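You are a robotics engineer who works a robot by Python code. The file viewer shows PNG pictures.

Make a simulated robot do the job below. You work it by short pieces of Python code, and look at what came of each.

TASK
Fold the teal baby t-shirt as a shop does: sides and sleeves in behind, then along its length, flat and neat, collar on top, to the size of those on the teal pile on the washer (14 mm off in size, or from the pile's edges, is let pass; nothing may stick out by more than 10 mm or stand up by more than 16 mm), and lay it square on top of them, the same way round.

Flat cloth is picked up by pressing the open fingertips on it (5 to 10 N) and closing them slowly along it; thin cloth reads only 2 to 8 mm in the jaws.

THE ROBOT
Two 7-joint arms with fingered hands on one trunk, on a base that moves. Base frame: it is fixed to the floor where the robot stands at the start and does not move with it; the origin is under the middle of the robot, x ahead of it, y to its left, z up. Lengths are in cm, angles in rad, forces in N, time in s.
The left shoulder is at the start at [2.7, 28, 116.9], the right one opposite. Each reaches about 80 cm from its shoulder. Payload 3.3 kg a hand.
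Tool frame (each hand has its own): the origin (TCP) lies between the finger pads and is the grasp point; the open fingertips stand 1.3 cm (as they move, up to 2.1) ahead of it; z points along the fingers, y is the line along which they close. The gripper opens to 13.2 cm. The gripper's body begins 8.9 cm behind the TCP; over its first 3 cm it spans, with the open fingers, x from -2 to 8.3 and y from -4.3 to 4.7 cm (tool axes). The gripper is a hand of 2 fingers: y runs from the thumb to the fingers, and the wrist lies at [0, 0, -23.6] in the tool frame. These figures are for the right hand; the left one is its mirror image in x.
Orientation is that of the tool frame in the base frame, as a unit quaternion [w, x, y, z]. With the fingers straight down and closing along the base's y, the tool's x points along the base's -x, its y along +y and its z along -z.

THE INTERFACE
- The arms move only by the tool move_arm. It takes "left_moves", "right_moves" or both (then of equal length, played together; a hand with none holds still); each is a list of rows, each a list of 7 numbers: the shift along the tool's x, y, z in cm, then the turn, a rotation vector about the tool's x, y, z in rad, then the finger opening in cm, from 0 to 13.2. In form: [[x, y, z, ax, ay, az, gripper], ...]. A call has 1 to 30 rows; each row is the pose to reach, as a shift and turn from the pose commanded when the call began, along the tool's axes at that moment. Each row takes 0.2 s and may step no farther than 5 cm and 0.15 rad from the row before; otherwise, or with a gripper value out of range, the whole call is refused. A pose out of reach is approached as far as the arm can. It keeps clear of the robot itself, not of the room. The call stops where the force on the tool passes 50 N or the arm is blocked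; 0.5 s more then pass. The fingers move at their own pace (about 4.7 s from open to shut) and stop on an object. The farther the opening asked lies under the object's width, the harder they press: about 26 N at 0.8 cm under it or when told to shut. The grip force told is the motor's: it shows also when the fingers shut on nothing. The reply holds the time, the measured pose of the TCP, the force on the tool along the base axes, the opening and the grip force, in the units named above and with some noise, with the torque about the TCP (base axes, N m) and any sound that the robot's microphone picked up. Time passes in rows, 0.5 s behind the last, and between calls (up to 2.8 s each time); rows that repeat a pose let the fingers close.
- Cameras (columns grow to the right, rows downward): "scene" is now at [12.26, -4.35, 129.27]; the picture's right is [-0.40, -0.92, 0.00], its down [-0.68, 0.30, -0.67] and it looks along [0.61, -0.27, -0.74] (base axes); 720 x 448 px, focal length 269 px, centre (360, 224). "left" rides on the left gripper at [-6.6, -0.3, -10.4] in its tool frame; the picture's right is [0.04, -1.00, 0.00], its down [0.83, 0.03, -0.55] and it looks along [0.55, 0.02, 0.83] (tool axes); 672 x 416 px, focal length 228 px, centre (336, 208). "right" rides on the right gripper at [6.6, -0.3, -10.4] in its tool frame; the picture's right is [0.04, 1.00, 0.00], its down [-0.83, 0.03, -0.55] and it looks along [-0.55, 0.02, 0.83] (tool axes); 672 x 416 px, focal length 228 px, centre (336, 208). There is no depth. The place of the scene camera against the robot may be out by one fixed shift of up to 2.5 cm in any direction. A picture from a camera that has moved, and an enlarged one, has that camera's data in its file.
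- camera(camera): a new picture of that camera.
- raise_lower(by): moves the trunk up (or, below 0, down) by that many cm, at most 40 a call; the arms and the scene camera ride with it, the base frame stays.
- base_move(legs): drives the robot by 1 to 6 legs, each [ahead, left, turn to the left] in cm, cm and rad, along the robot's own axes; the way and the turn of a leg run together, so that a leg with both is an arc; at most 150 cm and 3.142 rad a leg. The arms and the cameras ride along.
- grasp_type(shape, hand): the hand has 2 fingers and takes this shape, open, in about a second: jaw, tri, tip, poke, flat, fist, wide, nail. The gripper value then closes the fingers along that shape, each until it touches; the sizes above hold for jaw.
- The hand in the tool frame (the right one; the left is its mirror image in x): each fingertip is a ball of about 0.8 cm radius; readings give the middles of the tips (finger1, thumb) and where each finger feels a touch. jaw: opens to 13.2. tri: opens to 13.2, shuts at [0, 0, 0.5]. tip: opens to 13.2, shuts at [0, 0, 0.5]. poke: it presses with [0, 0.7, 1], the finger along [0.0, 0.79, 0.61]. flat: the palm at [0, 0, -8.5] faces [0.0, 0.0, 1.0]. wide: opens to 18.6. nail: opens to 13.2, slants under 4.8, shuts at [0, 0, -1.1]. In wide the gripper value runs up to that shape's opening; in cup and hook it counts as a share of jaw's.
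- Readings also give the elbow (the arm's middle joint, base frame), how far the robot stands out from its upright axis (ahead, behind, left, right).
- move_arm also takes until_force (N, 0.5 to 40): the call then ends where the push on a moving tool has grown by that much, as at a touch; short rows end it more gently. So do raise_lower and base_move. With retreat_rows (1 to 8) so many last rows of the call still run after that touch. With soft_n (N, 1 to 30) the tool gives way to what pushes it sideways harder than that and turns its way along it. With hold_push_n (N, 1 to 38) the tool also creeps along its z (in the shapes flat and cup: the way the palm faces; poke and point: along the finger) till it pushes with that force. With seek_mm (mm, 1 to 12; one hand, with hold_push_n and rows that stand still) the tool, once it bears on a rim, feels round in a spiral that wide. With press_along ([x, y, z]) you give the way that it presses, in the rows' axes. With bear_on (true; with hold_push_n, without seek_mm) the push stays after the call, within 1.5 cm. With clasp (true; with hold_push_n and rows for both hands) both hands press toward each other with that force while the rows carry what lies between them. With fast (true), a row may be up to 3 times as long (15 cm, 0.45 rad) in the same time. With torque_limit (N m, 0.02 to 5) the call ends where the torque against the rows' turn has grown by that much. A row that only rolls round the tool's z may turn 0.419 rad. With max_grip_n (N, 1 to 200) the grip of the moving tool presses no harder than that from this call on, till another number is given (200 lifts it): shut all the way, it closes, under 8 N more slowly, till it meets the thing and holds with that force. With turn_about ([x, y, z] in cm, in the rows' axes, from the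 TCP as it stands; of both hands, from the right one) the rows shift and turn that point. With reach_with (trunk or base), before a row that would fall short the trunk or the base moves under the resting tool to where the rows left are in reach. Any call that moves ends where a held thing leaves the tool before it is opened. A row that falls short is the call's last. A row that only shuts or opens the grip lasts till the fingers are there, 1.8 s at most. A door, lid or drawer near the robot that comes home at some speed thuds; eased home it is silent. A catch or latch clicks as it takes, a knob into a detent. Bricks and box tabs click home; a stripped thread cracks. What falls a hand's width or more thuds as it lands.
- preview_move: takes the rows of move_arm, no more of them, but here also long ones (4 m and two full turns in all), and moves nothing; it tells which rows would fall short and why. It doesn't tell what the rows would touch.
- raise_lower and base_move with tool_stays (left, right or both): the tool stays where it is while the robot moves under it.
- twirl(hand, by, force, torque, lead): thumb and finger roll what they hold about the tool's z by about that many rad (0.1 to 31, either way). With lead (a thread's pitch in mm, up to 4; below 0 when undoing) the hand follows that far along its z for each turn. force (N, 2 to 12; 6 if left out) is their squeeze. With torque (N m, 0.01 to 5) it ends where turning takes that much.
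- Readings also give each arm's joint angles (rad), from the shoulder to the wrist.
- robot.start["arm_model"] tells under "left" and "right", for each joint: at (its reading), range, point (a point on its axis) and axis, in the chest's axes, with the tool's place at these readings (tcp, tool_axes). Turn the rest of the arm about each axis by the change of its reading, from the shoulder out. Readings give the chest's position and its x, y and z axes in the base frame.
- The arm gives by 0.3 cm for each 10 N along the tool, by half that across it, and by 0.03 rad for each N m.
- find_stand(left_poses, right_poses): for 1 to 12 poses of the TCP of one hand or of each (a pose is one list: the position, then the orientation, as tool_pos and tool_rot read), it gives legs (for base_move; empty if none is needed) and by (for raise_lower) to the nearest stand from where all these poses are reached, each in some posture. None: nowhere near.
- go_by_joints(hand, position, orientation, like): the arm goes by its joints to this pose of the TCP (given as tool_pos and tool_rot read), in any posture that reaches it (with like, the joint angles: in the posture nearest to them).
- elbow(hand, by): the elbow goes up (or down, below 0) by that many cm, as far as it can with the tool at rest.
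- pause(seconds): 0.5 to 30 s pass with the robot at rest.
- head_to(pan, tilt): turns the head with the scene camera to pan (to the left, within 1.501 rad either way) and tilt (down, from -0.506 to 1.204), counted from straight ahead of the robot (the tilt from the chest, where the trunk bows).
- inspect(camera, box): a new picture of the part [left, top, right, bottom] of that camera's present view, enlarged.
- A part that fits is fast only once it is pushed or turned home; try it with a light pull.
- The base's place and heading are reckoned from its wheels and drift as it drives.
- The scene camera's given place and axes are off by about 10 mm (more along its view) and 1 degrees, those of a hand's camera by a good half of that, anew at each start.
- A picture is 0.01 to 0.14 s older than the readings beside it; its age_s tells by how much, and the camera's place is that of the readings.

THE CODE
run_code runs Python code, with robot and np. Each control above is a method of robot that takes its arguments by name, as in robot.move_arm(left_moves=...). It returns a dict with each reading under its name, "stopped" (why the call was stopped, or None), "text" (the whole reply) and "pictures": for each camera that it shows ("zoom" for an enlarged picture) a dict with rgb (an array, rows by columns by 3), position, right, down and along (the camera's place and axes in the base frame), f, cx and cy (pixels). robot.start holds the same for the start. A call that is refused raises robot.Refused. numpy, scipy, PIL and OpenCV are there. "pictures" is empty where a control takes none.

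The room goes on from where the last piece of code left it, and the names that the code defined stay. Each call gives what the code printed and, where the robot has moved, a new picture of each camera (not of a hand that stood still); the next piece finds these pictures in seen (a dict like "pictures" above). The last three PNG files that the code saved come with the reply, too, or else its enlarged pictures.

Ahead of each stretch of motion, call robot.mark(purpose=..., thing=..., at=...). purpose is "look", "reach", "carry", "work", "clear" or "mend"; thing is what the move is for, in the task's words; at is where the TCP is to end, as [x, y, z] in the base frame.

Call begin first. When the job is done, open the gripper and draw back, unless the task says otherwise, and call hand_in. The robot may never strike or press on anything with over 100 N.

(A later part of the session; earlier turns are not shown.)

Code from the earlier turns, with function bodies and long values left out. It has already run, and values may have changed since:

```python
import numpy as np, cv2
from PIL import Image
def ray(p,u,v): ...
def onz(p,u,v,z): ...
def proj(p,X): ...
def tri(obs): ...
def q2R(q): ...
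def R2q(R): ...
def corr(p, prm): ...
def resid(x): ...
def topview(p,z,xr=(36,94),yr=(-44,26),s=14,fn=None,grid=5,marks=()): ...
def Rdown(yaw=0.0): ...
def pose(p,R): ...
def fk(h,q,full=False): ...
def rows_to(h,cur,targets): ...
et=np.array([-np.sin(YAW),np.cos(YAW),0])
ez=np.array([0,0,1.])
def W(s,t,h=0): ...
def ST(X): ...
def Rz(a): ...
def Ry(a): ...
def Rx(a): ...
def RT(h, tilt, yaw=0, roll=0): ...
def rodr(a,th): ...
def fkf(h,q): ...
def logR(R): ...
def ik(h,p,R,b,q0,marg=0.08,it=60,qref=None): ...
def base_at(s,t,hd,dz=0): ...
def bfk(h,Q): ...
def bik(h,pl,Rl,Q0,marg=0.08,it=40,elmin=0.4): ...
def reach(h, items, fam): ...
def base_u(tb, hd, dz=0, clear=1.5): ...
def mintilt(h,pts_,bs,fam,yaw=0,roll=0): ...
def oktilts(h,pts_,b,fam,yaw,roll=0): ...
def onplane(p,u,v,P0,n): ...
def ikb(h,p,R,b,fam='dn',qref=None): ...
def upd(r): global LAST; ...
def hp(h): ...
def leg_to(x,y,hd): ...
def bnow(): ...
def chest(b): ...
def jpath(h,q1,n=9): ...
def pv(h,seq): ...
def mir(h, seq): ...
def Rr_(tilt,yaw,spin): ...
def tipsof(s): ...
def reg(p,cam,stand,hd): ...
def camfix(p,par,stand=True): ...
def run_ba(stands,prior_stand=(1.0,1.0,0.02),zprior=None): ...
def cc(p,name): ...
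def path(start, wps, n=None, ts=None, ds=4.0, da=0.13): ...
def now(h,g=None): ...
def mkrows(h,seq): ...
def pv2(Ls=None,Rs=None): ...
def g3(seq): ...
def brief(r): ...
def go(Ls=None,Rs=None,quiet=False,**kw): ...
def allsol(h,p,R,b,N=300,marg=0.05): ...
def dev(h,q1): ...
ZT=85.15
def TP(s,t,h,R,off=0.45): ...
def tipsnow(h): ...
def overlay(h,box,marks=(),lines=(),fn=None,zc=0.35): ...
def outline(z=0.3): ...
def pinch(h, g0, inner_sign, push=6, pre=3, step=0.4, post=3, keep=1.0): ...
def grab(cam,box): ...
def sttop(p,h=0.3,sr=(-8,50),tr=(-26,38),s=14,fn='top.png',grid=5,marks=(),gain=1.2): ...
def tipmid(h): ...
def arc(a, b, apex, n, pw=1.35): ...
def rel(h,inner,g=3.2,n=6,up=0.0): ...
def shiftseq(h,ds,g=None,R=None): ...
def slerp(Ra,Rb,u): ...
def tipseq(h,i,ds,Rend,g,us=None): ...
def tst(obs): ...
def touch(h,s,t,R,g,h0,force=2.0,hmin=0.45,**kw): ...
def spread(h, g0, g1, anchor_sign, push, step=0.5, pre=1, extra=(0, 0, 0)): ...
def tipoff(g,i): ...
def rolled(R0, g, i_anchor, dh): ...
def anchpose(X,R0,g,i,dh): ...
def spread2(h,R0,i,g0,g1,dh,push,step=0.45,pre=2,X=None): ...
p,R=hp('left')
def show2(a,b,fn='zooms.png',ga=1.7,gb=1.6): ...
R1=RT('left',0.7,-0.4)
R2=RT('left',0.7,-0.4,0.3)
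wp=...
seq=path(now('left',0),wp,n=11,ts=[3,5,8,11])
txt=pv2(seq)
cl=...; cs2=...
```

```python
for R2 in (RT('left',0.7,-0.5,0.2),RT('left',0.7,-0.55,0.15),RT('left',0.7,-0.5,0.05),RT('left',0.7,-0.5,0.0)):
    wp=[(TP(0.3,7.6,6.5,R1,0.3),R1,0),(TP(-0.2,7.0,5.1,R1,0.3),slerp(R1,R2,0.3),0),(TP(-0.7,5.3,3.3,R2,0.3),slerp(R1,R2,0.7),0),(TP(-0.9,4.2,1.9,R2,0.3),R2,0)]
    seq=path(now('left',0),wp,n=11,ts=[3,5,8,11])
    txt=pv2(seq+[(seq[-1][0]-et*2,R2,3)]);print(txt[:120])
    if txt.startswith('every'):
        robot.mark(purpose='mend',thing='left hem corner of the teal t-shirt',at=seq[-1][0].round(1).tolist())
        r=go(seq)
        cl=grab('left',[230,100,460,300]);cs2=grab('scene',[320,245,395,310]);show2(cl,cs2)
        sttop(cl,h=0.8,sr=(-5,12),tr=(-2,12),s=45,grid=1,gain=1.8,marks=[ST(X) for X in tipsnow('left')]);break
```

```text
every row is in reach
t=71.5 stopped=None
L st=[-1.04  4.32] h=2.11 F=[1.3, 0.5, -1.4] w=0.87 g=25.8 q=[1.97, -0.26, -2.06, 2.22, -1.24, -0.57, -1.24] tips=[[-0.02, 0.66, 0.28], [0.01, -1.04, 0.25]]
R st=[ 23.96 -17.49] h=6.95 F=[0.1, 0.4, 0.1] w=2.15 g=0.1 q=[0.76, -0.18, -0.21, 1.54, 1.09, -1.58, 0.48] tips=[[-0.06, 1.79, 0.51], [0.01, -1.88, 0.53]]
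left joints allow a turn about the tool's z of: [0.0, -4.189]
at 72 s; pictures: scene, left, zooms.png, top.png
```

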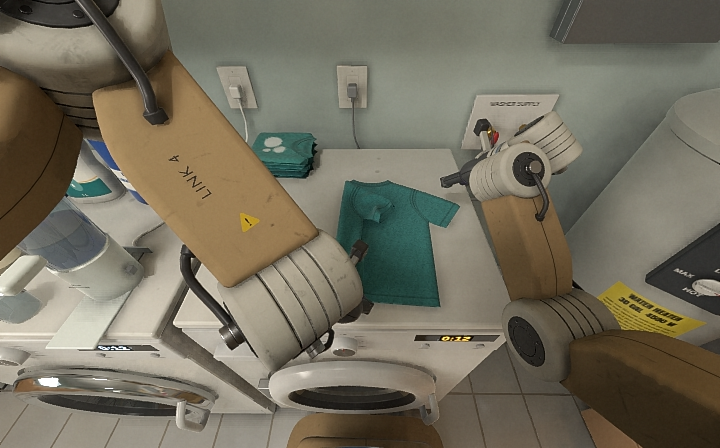

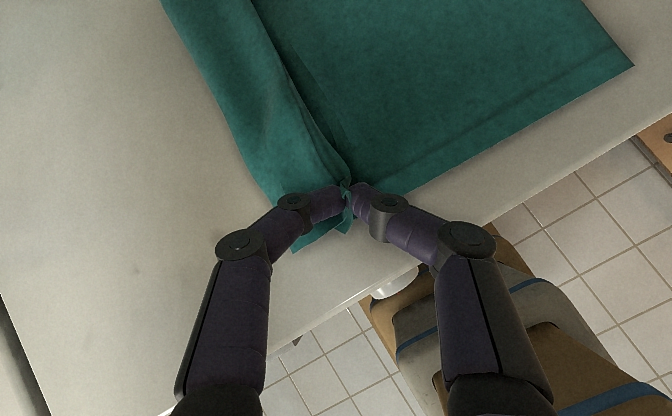

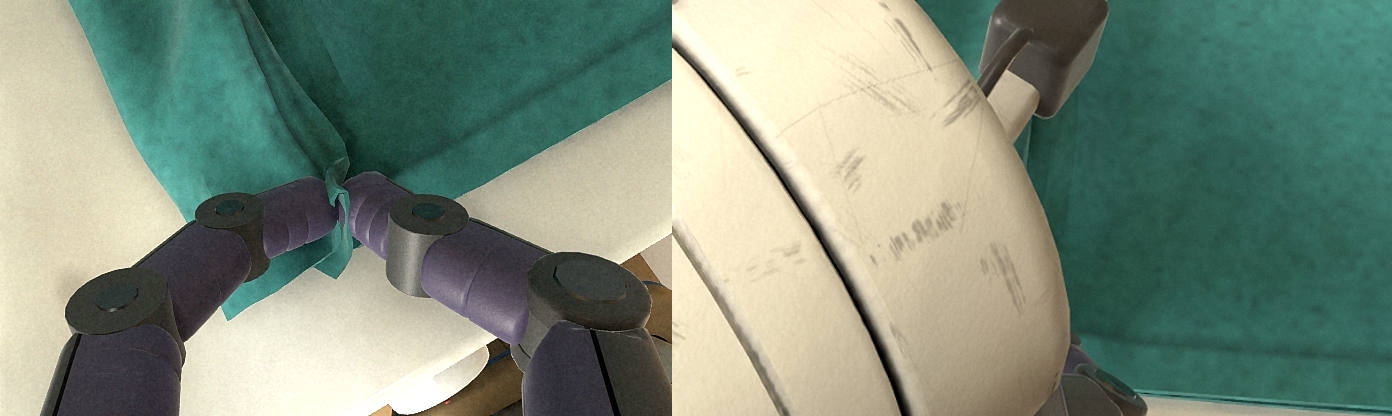

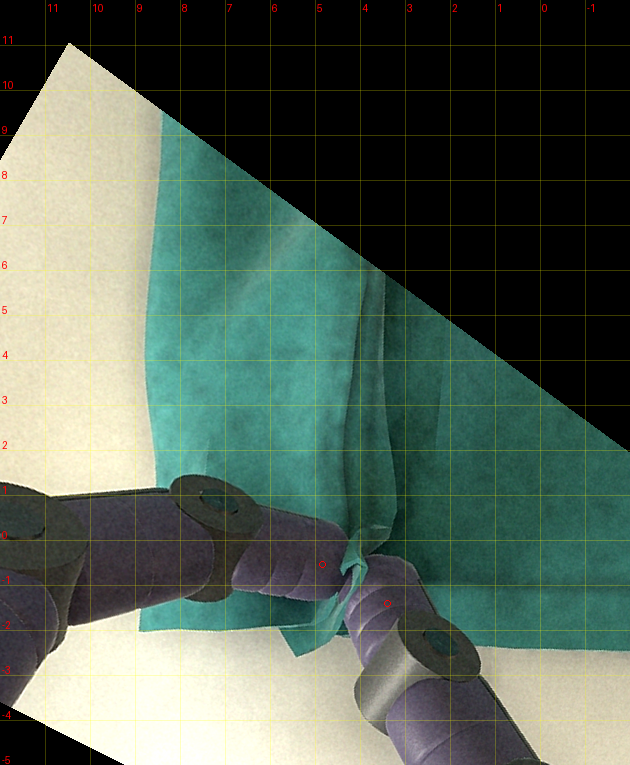

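```python
X=tipsnow('left')[0];p,R=hp('left');R3=RT('left',0.7,-0.55,0.0)
seq=[]
for k in range(1,7):
    Rk=slerp(R,R3,k/6);g=min(3.0,0.55*k);seq.append((X-Rk@tipoff(g,0)+Rk@np.array([0,0,0.2])*(1-k/6),Rk,3.0))
txt=pv2(seq);print(txt)
if txt.startswith('every'):
    robot.mark(purpose='mend',thing='left hem corner of the teal t-shirt',at=seq[-1][0].round(1).tolist())
    r=go(seq)
    cl=grab('left',[200,100,430,300]);cs2=grab('scene',[320,245,395,310]);show2(cl,cs2)
    sttop(cl,h=0.8,sr=(-5,12),tr=(-2,12),s=45,grid=1,gain=1.8,marks=[ST(X) for X in tipsnow('left')]);
```

```text
every row is in reach
t=73.7 stopped=None
L st=[-2.    3.06] h=2.38 F=[2.0, 0.2, -1.4] w=3.00 g=0.1 q=[1.92, -0.15, -2.09, 2.32, -1.15, -0.8, -1.27] tips=[[0.01, 2.35, 0.59], [0.04, -2.33, 0.34]]
R st=[ 23.96 -17.47] h=6.96 F=[0.1, 0.4, 0.3] w=2.15 g=0.0 q=[0.76, -0.18, -0.21, 1.54, 1.09, -1.58, 0.48] tips=[[-0.06, 1.79, 0.51], [0.01, -1.88, 0.53]]
left joints allow a turn about the tool's z of: [1.571, -4.363]
at 74 s; pictures: scene, left, zooms.png, top.png
```

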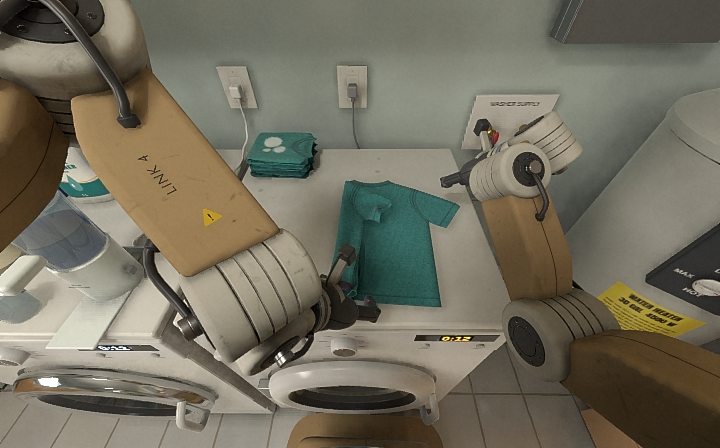

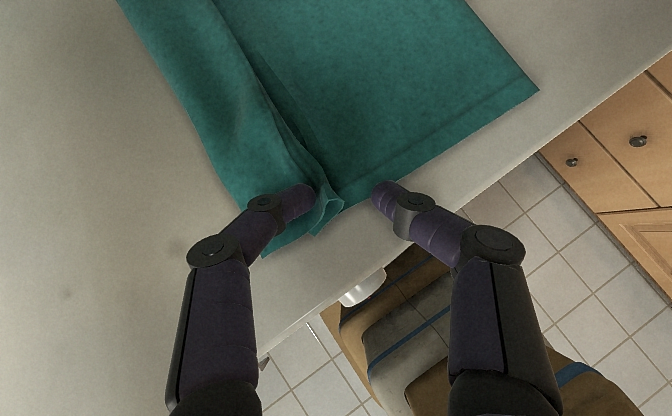

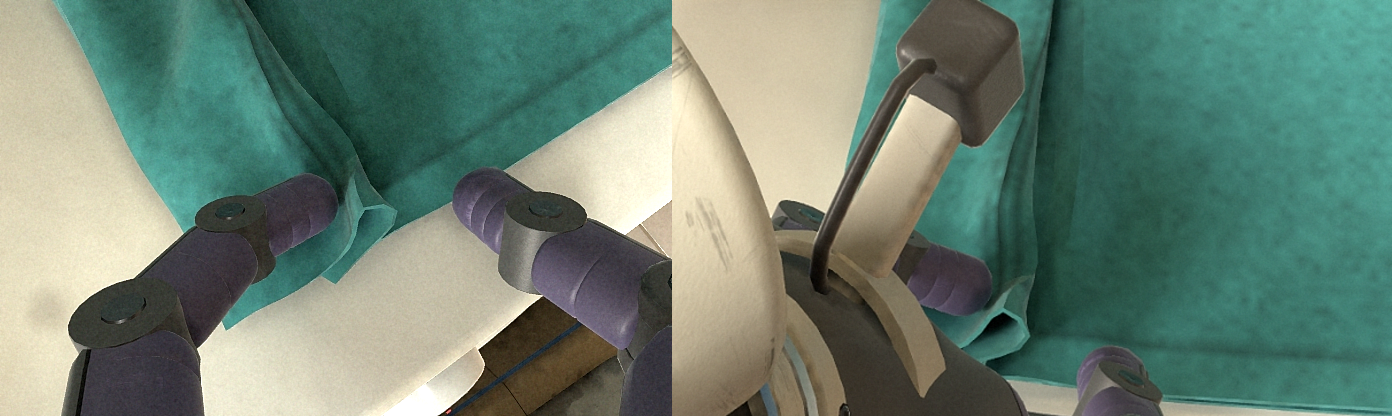

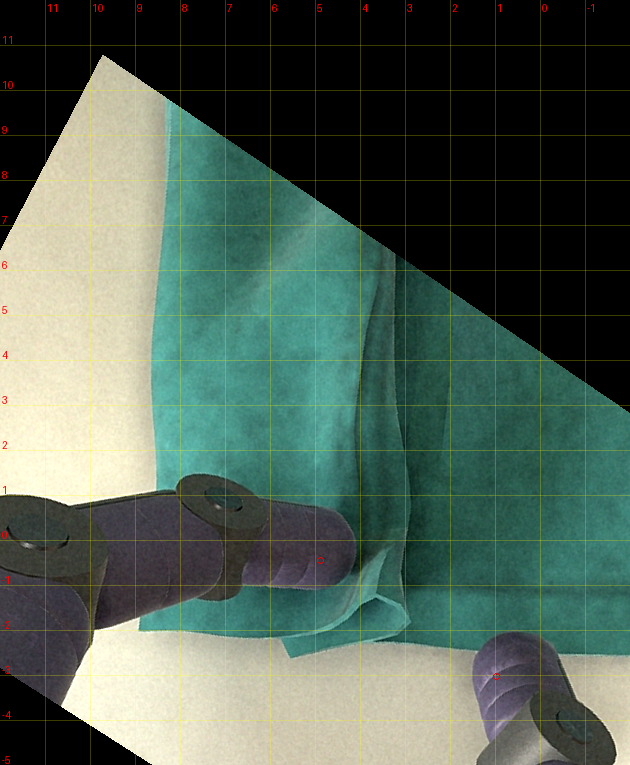

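```python
RRs=RT('right',0.7,0.27)
p,R=hp('left');RLh=RT('left',0.75,-0.7)
Ls=path(now('left',3.0),[(p+ez*2.5,R,3.0),(W(0,2,9),RLh,3.0)],n=8,ts=[3,8])
Rs=path(now('right',2.2),[(TP(22.85,-17.45,2.8,RRs),RRs,2.2)],n=8)
txt=pv2(Ls,Rs);print(txt)
if txt.startswith('every'):
    robot.mark(purpose='reach',thing='right sleeve of the teal t-shirt',at=Rs[-1][0].round(1).tolist())
    r=go(Ls,Rs)
    cr=overlay('right',[240,130,460,280]);print([(ST(X).round(2),round(X[2]-ZT,2)) for X in tipsnow('right')])
    cs=grab('scene',[320,165,490,320]);sttop(cs,h=0.4,sr=(-8,40),tr=(-26,15),s=20,grid=2,marks=[ST(X) for X in tipsnow('right')]);
    cl=grab('left',[150,0,600,300]);sttop(cl,h=0.6,sr=(-6,22),tr=(-15,13),s=30,grid=2,gain=1.7,fn='top2.png');
```

```text
every row is in reach
t=76.4 stopped=None
L st=[0.01 2.05] h=9.05 F=[2.1, -0.1, -1.5] w=3.00 g=0.1 q=[1.99, 0.15, -1.91, 2.36, -0.99, -0.66, -1.75] tips=[[0.01, 2.3, 0.51], [0.04, -2.33, 0.34]]
R st=[ 22.49 -17.51] h=3.14 F=[0.1, 0.3, 0.2] w=2.32 g=0.1 q=[0.56, -0.19, -0.13, 1.66, 0.58, -1.49, 0.9] tips=[[0.0, 1.92, 0.57], [0.01, -1.88, 0.53]]
left joints allow a turn about the tool's z of: [1.222, -4.712]
right joints allow a turn about the tool's z of: [0.524, -6.283]
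[(array([ 23.37, -19.26]), np.float64(2.7)), (array([ 22.32, -15.6 ]), np.float64(2.75))]
at 76 s; pictures: scene, right, left, right_ov.png, top.png, top2.png
```

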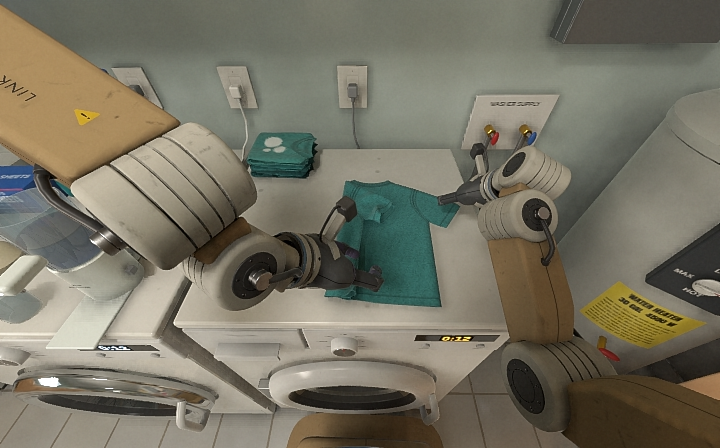

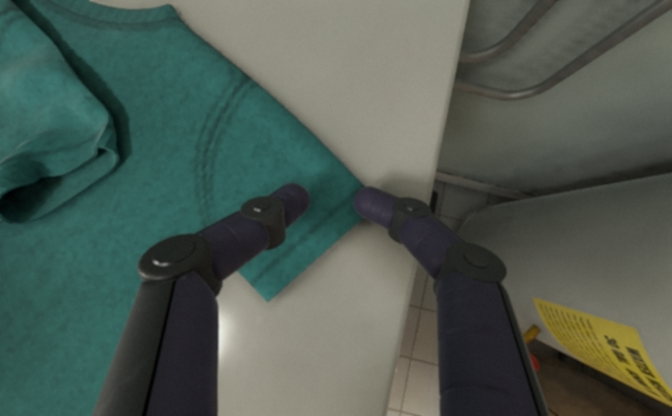

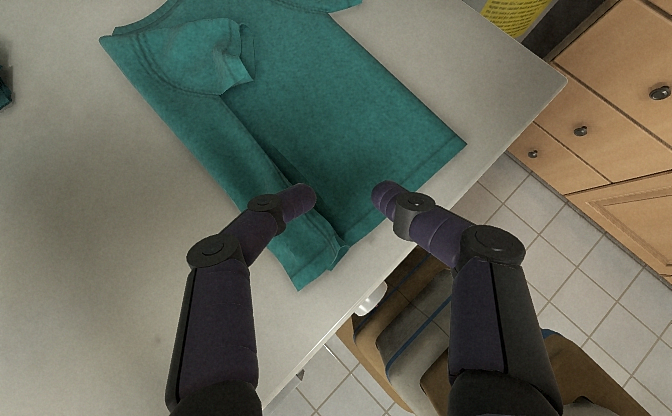

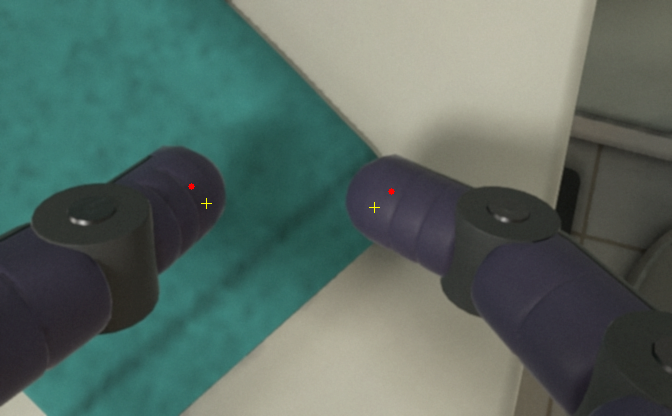

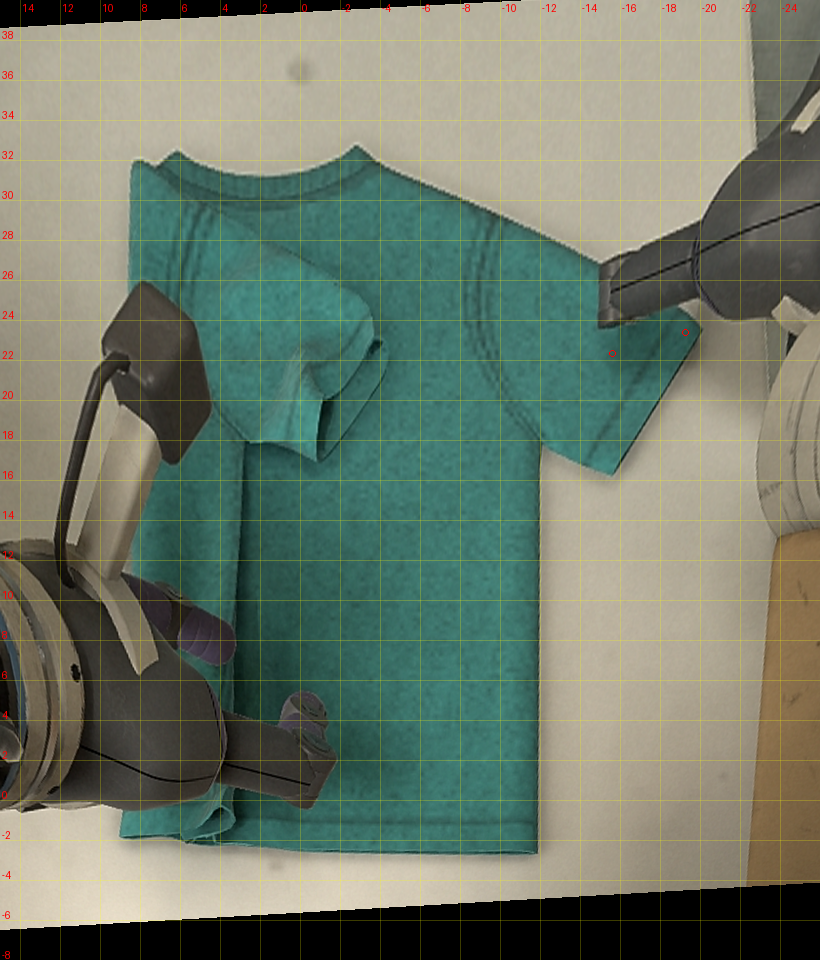

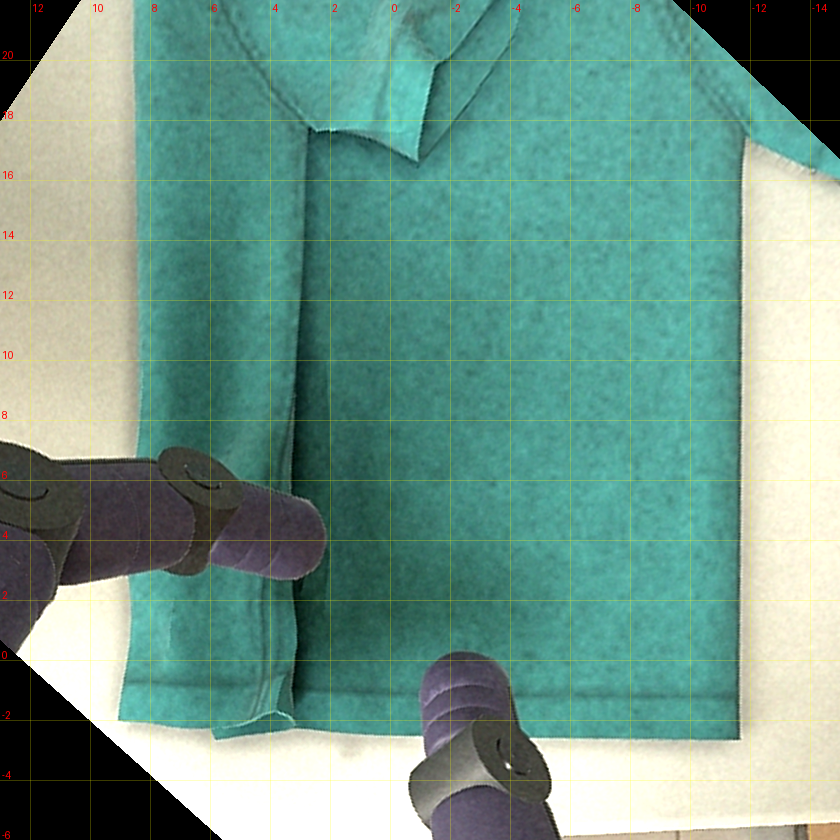

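```python
robot.mark(purpose='reach',thing='right sleeve of the teal t-shirt',at=TP(22.85,-17.5,0.9,RRs).round(1).tolist())
touch('right',22.85,-17.5,RRs,2.2,(2.0,1.5,1.2),force=2.5)
robot.mark(purpose='work',thing='pinch the right sleeve',at=TP(22.6,-16.5,0.9,RRs).round(1).tolist())
r=pinch('right',2.2,-1,push=6,keep=1.2,pre=2)
cr=grab('right',[230,110,470,300]);cs2=grab('scene',[400,170,490,235]);show2(cr,cs2,ga=1.3)
cs=grab('scene',[320,165,490,320]);sttop(cs,h=0.4,sr=(-8,40),tr=(-26,15),s=20,grid=2,marks=[ST(X) for X in tipsnow('right')]);
```

```text
touch True [ 22.89 -17.47   0.87] [-0.1, 0.1, 1.2]
t=80.7 stopped=None
L st=[-0.08  2.03] h=9.02 F=[2.2, -0.4, -1.3] w=3.00 g=0.0 q=[1.98, 0.16, -1.91, 2.36, -0.98, -0.66, -1.76] tips=[[0.01, 2.3, 0.51], [0.04, -2.33, 0.34]]
R st=[ 22.35 -16.6 ] h=1.04 F=[-0.2, -0.9, 6.7] w=0.68 g=25.8 q=[0.5, -0.16, -0.11, 1.65, 0.21, -1.43, 1.24] tips=[[-0.05, 0.48, 0.21], [-0.02, -0.43, 0.19]]
left_mean force: [2.08, -0.44, -1.37]
right_mean force: [0.06, -1.23, 6.67]
right joints allow a turn about the tool's z of: [0.175, -6.283]
[(array([ 22.57, -17.04]), np.float64(0.85)), (array([ 22.34, -16.16]), np.float64(0.88))]
at 81 s; pictures: scene, right, zooms.png, top.png
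```

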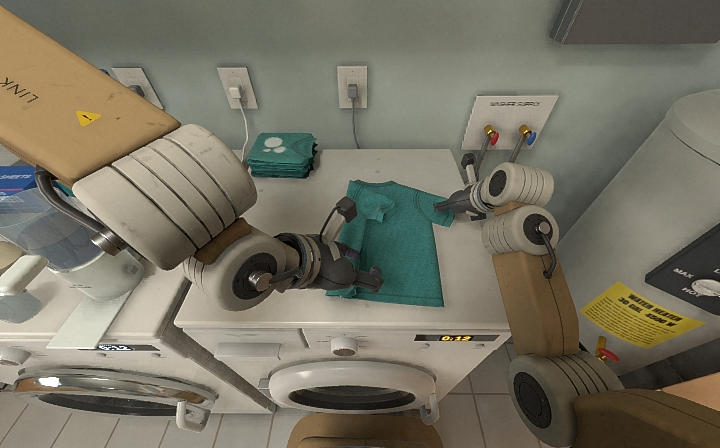

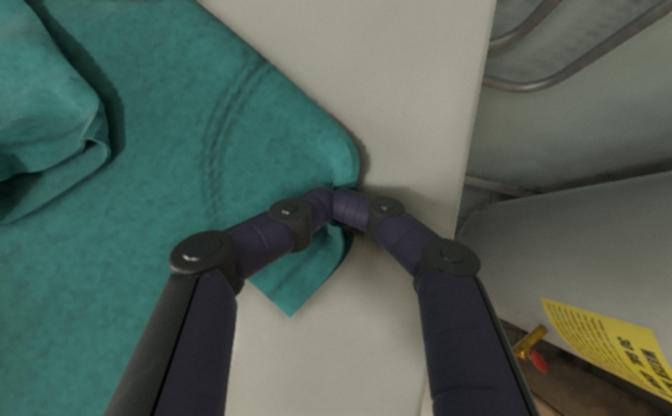

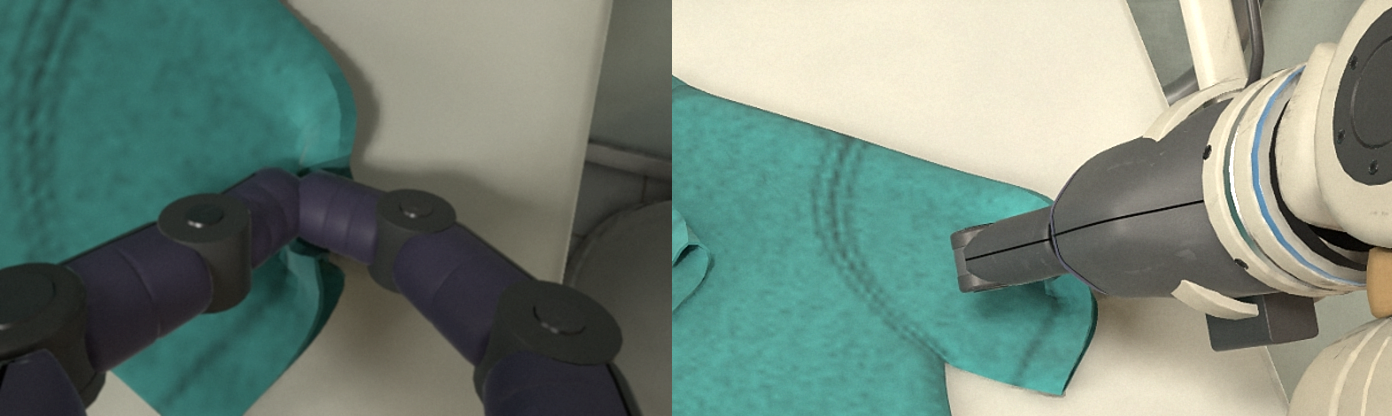

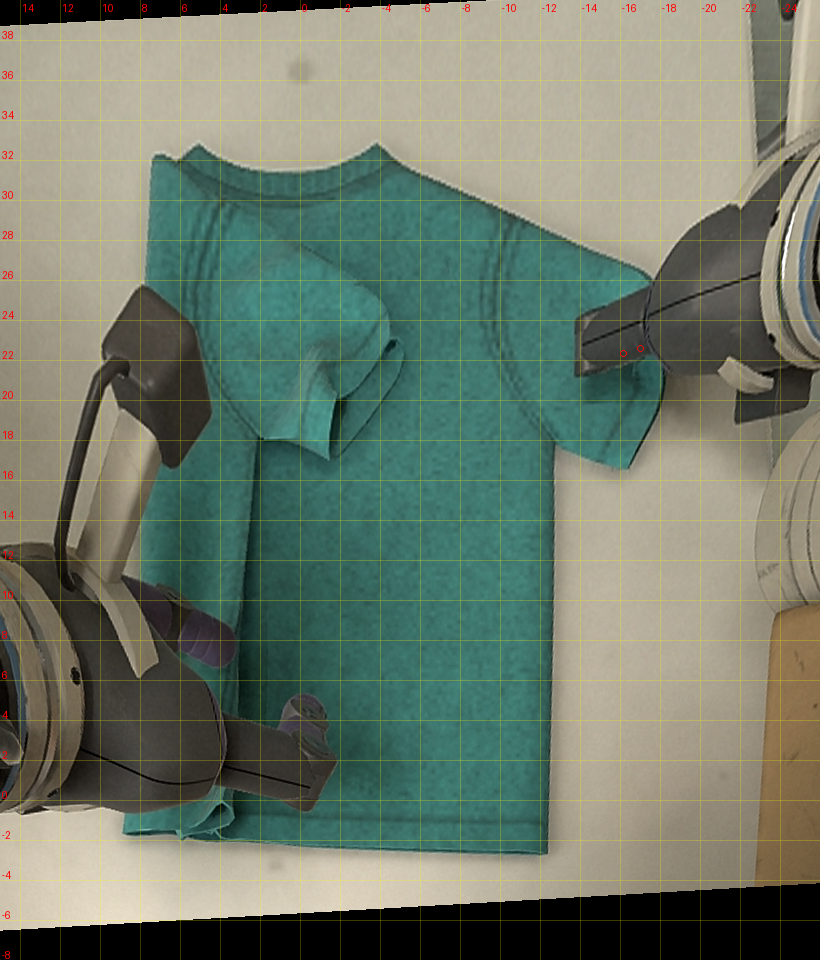

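```python
a=tipmid('right');print(a)
wp=[(TP(22.5,-15.0,3.2,RRs,0.2),RRs,0),(TP(22.6,-11,7.4,RRs,0.2),RRs,0),(TP(22.7,-6.6,9.8,RRs,0.2),RRs,0)]
Rs=path(now('right',0),wp,n=8,ts=[2.5,5.2,8])
txt=pv2(None,Rs);print(txt)
if txt.startswith('every'):
    robot.mark(purpose='work',thing='fold the right side and sleeve in',at=Rs[-1][0].round(1).tolist())
    r=go(None,Rs)
    cl=grab('left',[250,0,560,250]);cs2=grab('scene',[360,165,500,320]);show2(cl,cs2)
```

```text
[ 22.45612616 -16.60080417   0.86440498]
every row is in reach
t=81.8 stopped=stopped in row 4 (right hand): the held thing left the tool; the commanded pose is now the measured one
L st=[-0.05  2.06] h=9.02 F=[2.0, -0.3, -1.3] w=3.00 g=0.1 q=[1.98, 0.15, -1.91, 2.36, -0.99, -0.67, -1.75] tips=[[0.01, 2.3, 0.51], [0.04, -2.33, 0.34]]
R st=[ 22.34 -13.24] h=5.10 F=[0.1, 0.3, 0.0] w=0.00 g=7.2 q=[0.6, -0.13, -0.26, 1.66, 0.28, -1.54, 1.35] tips=[[-0.03, 0.73, 0.45], [-0.06, -0.74, 0.44]]
right joints allow a turn about the tool's z of: [1.745, -6.283]
stopped in row 4 (right hand): the held thing left the tool; the commanded pose is now the measured one
at 82 s; pictures: scene, right, zooms.png
```

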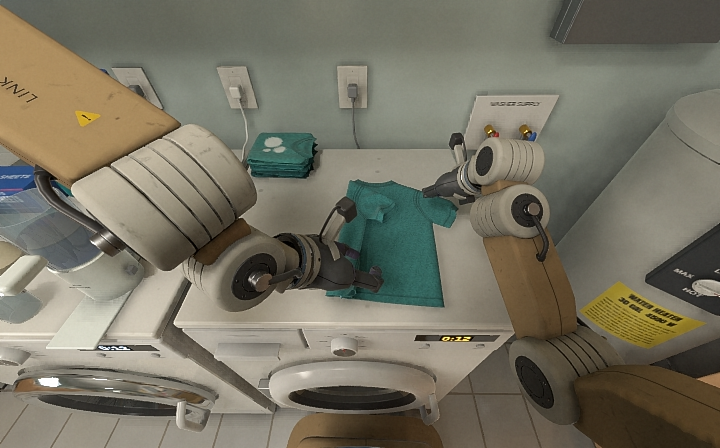

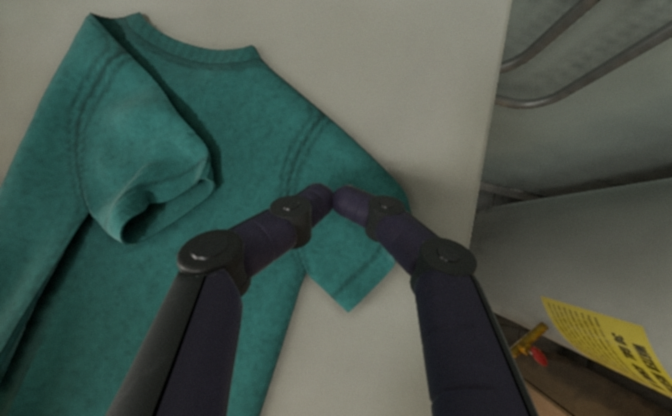

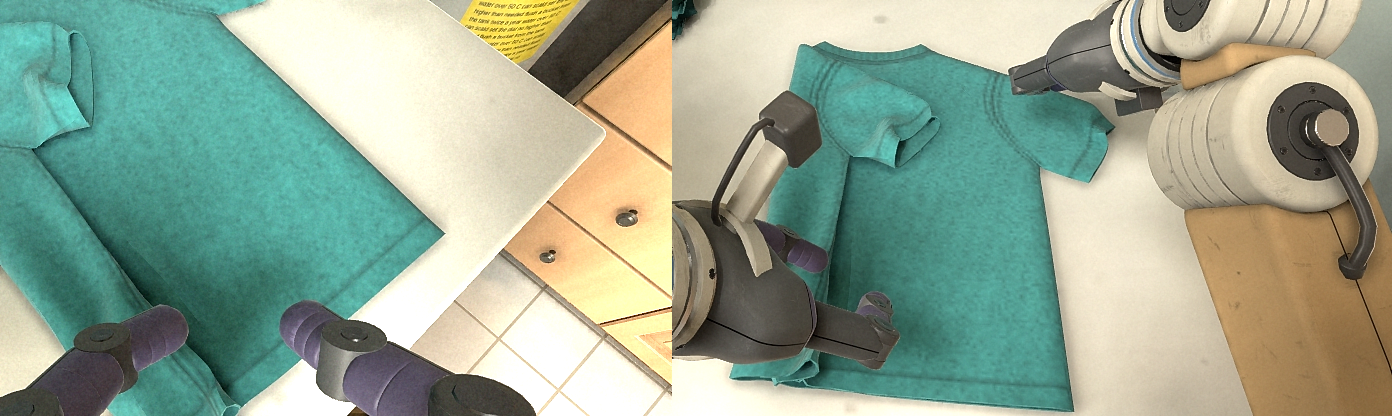

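```python
cs2=grab('scene',[420,185,475,235]);cr=grab('right',[290,130,470,330]);show2(cr,cs2,ga=1.4)
cs=grab('scene',[400,175,480,240]);sttop(cs,h=0.5,sr=(12,32),tr=(-23,-6),s=40,grid=1);
```

```text
at 82 s; pictures: zooms.png, top.png
```

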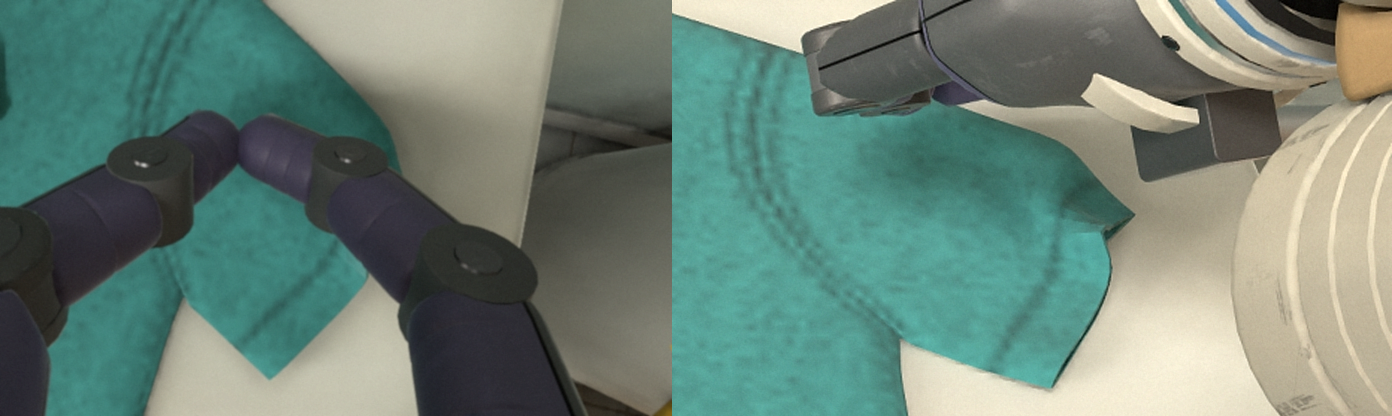

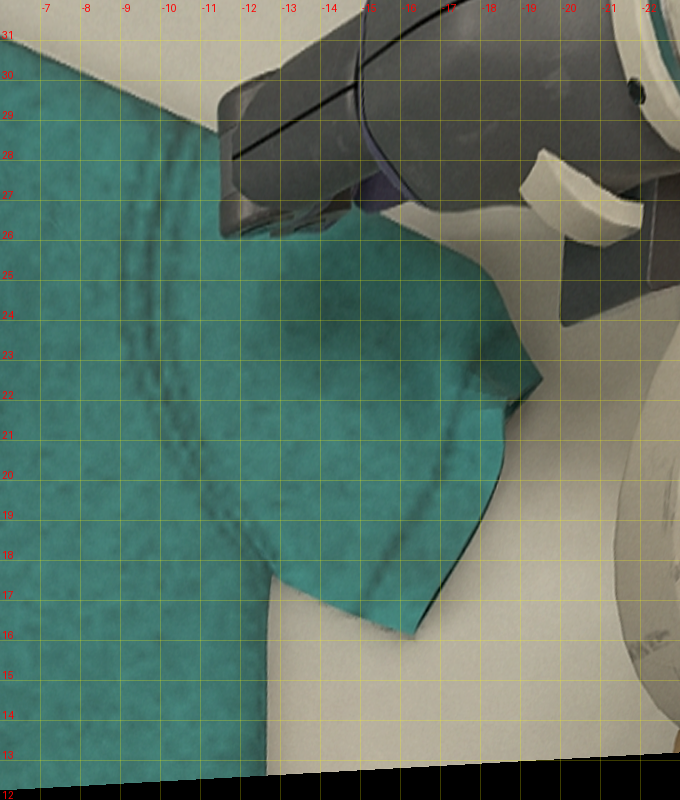

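```python
RRs=RT('right',0.7,0.2)
Rs=path(now('right'),[(TP(22.4,-16.8,3.6,RRs),RRs,2.9),(TP(22.4,-17.3,2.4,RRs),RRs,2.9)],n=6);Rs=[(p,R,2.9) for p,R,g in Rs]
robot.mark(purpose='mend',thing='right sleeve of the teal t-shirt',at=TP(22.4,-17.3,0.9,RRs).round(1).tolist())
r=go(None,Rs)
cr=overlay('right',[240,130,460,280]);print([(ST(X).round(2),round(X[2]-ZT,2)) for X in tipsnow('right')])
```

```text
t=84.0 stopped=None
L st=[-0.05  2.03] h=9.02 F=[2.1, -0.2, -1.3] w=3.00 g=0.0 q=[1.98, 0.15, -1.91, 2.36, -0.99, -0.67, -1.75] tips=[[0.01, 2.3, 0.51], [0.04, -2.33, 0.34]]
R st=[ 22.23 -17.42] h=2.77 F=[0.1, 0.2, 0.4] w=2.98 g=0.1 q=[0.53, -0.1, -0.2, 1.69, 0.29, -1.49, 1.32] tips=[[0.0, 2.31, 0.52], [-0.02, -2.26, 0.39]]
right joints allow a turn about the tool's z of: [1.396, -6.283]
[(array([ 23.02, -19.61]), np.float64(2.38)), (array([ 22.01, -15.15]), np.float64(2.45))]
at 84 s; pictures: scene, right, right_ov.png
```

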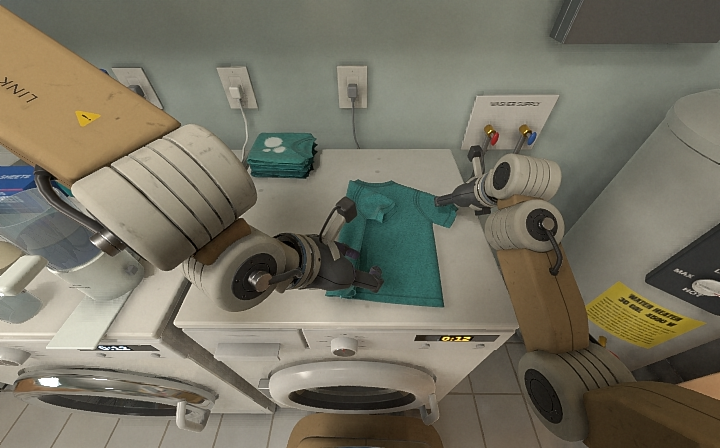

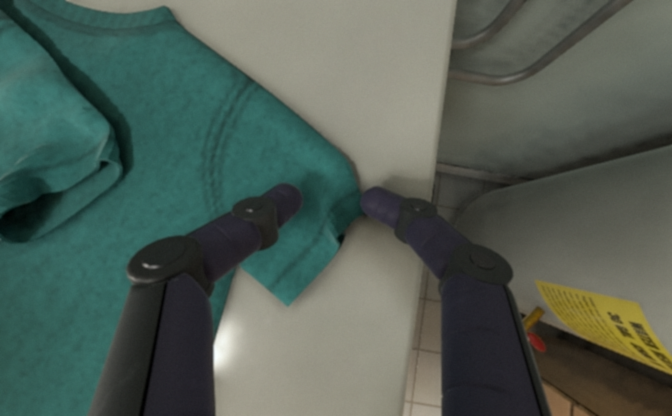

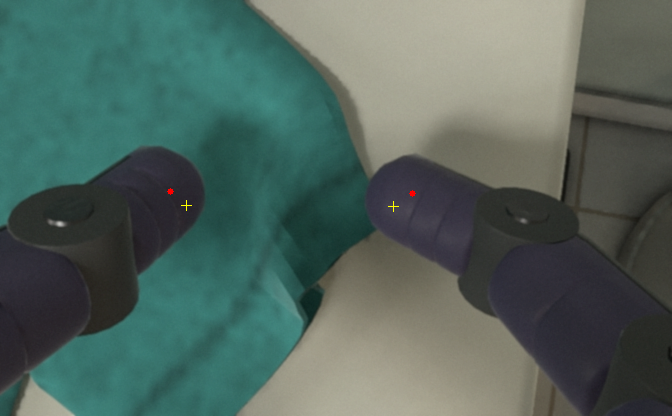

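```python
touch('right',22.35,-17.3,RRs,2.9,(1.7,1.25),force=2.5)
robot.mark(purpose='mend',thing='pinch the right sleeve',at=TP(22.1,-16,0.9,RRs).round(1).tolist())
r=pinch('right',2.9,-1,push=6,keep=1.2,pre=2)
cr=grab('right',[230,110,470,300]);cs2=grab('scene',[400,170,490,235]);show2(cr,cs2,ga=1.3)
cs=grab('scene',[320,165,490,320]);sttop(cs,h=0.4,sr=(-8,40),tr=(-26,15),s=20,grid=2,marks=[ST(X) for X in tipsnow('right')]);
```

```text
touch True [ 22.36 -17.31   0.9 ] [0.4, 0.3, 1.4]
t=88.1 stopped=None
L st=[-0.08  2.02] h=9.02 F=[2.1, 0.0, -1.6] w=3.00 g=0.1 q=[1.98, 0.16, -1.91, 2.36, -0.99, -0.66, -1.76] tips=[[0.01, 2.3, 0.51], [0.04, -2.33, 0.34]]
R st=[ 21.77 -15.93] h=1.07 F=[0.5, -1.6, 6.3] w=1.16 g=26.3 q=[0.49, -0.11, -0.24, 1.67, 0.31, -1.43, 1.33] tips=[[0.09, 0.77, 0.1], [-0.03, -0.93, 0.17]]
left_mean force: [2.12, -0.09, -1.48]
right_mean force: [0.64, -1.59, 6.29]
right_touch: [-, [-0.51, -0.98, 1.21]]
right joints allow a turn about the tool's z of: [0.698, -6.283]
[(array([ 22.05, -16.66]), np.float64(1.05)), (array([ 21.67, -15.  ]), np.float64(0.93))]
at 88 s; pictures: scene, right, zooms.png, top.png
```

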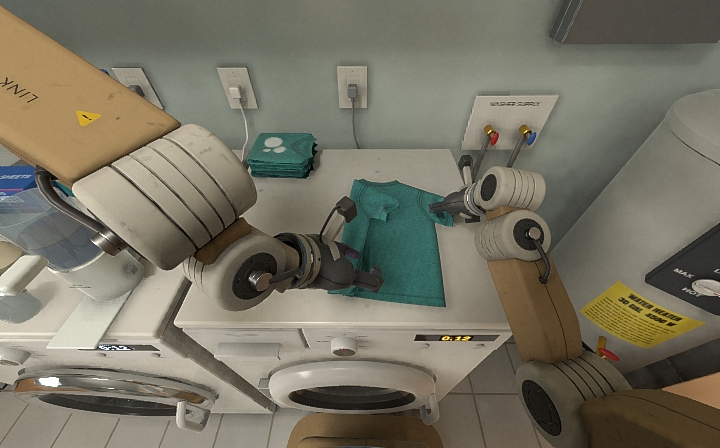

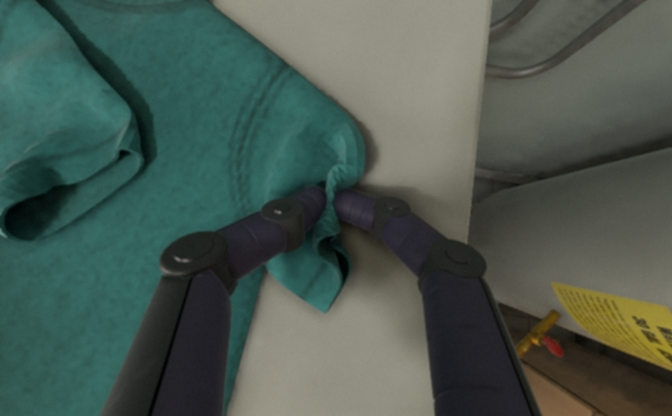

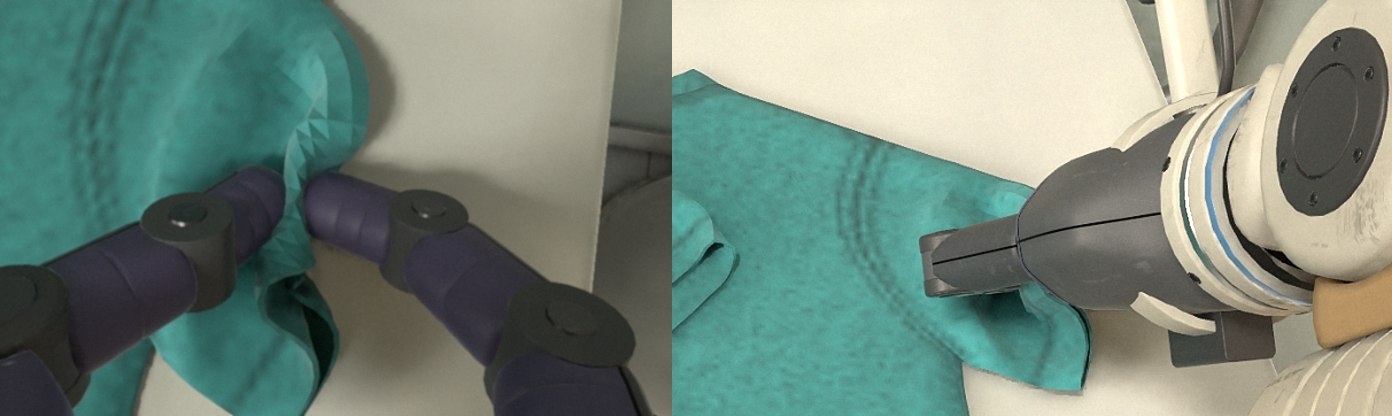

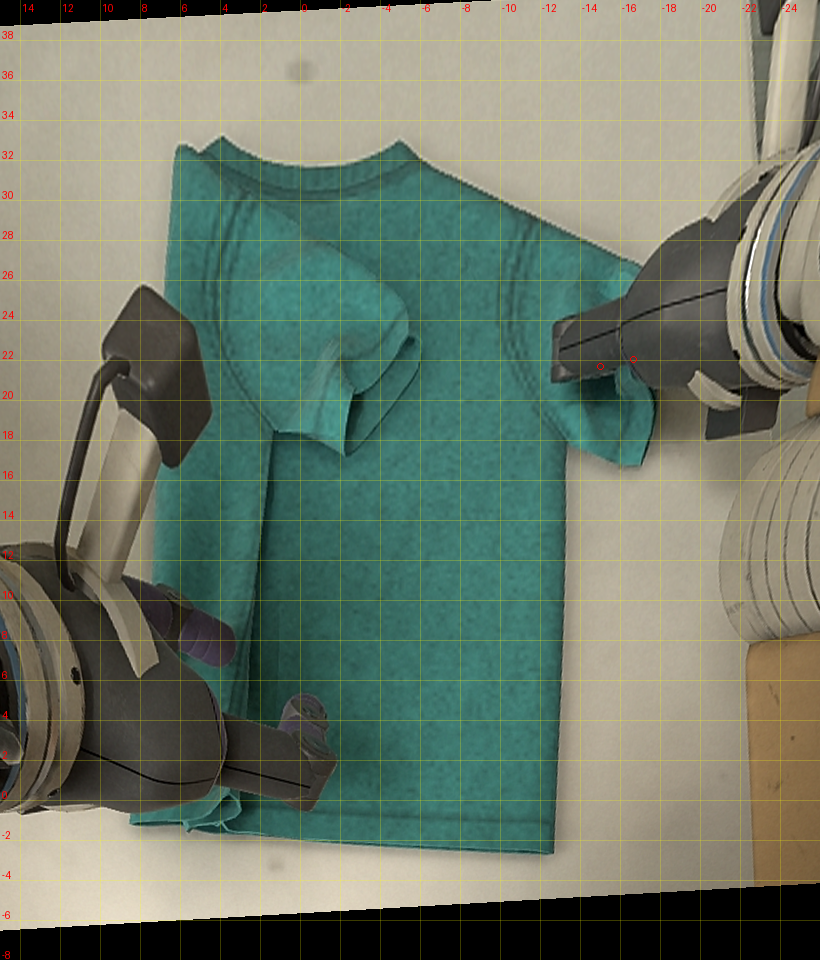

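```python
wp=[(TP(21.9,-14.4,3.2,RRs,0.2),RRs,0),(TP(22.1,-11,6.8,RRs,0.2),RRs,0),(TP(22.3,-6.8,9.0,RRs,0.2),RRs,0)]
Rs=path(now('right',0),wp,n=8,ts=[2.7,5.3,8])
txt=pv2(None,Rs);print(txt)
if txt.startswith('every'):
    robot.mark(purpose='work',thing='fold the right side and sleeve in',at=Rs[-1][0].round(1).tolist())
    r=go(None,Rs)
    cl=grab('left',[250,0,560,250]);cs2=grab('scene',[360,165,500,320]);show2(cl,cs2)
```

```text
every row is in reach
t=90.3 stopped=None
L st=[-0.06  2.05] h=9.02 F=[2.0, -0.4, -1.4] w=3.00 g=0.0 q=[1.98, 0.15, -1.91, 2.36, -0.99, -0.67, -1.75] tips=[[0.01, 2.3, 0.51], [0.04, -2.33, 0.34]]
R st=[22.21 -6.64] h=8.82 F=[0.1, -0.1, 0.1] w=0.80 g=11.7 q=[0.78, -0.12, -0.59, 1.56, 0.45, -1.61, 1.58] tips=[[-0.01, 0.7, 0.32], [-0.13, -0.93, 0.37]]
right joints allow a turn about the tool's z of: [1.92, -6.109]
at 90 s; pictures: scene, right, zooms.png
```

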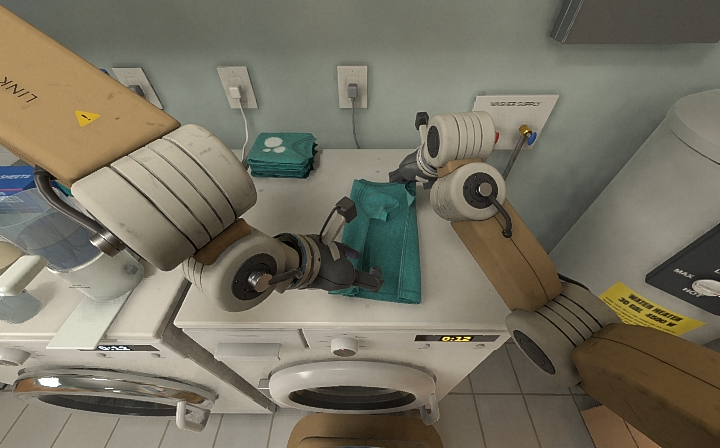

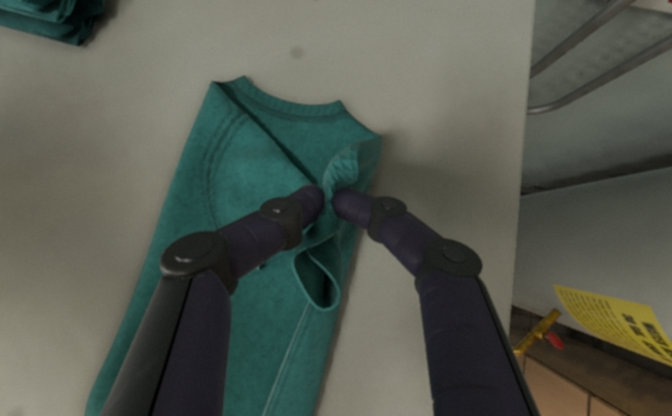

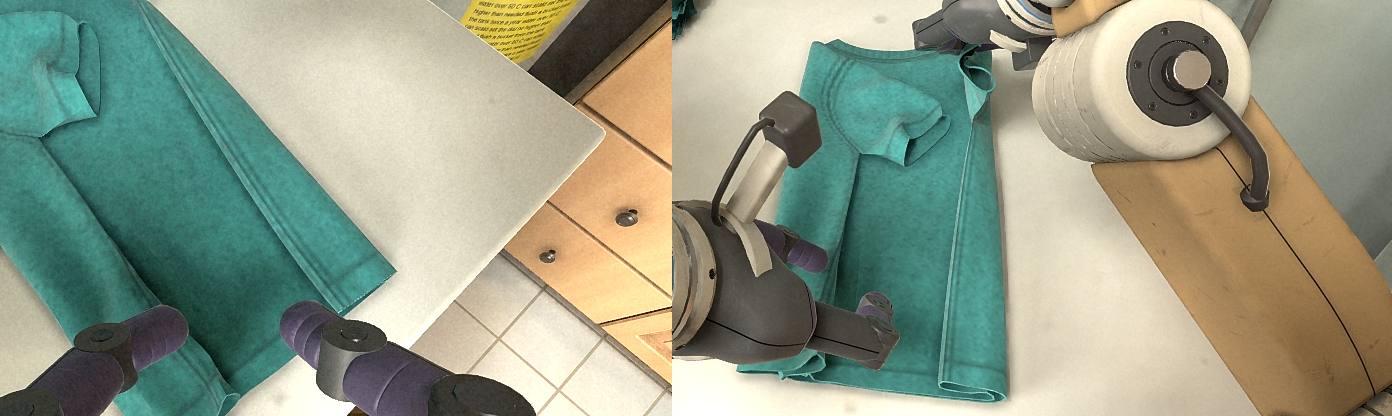

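```python
wp=[(TP(22.45,-3.0,7.0,RRs,0.3),RRs,0),(TP(22.6,0.6,3.3,RRs,0.3),RRs,0)]
Rs=path(now('right',0),wp,n=7,ts=[3,7])
txt=pv2(None,Rs);print(txt)
if txt.startswith('every'):
    robot.mark(purpose='work',thing='fold the right side and sleeve in',at=Rs[-1][0].round(1).tolist())
    r=go(None,Rs)
    cl=grab('left',[200,0,510,250]);cs2=grab('scene',[330,165,470,320]);show2(cl,cs2)
    cl0=grab('left',[60,0,600,330]);cr0=grab('right',[150,0,672,416])
    a=sttop(cl0,h=0.6,sr=(-5,36),tr=(-12,12),s=20,grid=2,gain=1.7,fn=None);b=sttop(cr0,h=0.6,sr=(-5,36),tr=(-12,12),s=20,grid=2,gain=1.3,fn=None);c=sttop(cs2,h=0.6,sr=(-5,36),tr=(-12,12),s=20,grid=2,gain=1.3,fn=None)
    Image.fromarray(np.hstack([np.array(x) for x in (a,b,c)])).save('tops.png')
```

```text
every row is in reach
t=94.1 stopped=None
L st=[-0.05  2.09] h=9.01 F=[2.1, -0.2, -1.5] w=3.00 g=0.1 q=[1.98, 0.15, -1.91, 2.36, -0.99, -0.66, -1.75] tips=[[0.01, 2.3, 0.51], [0.04, -2.33, 0.34]]
R st=[22.38  0.54] h=3.53 F=[0.2, -0.1, 0.4] w=0.46 g=11.8 q=[0.8, -0.17, -0.7, 1.31, -0.0, -1.41, 2.15] tips=[[-0.09, 0.75, 0.33], [-0.02, -0.94, 0.35]]
right joints allow a turn about the tool's z of: [0.524, -6.283]
at 94 s; pictures: scene, right, zooms.png, tops.png
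```

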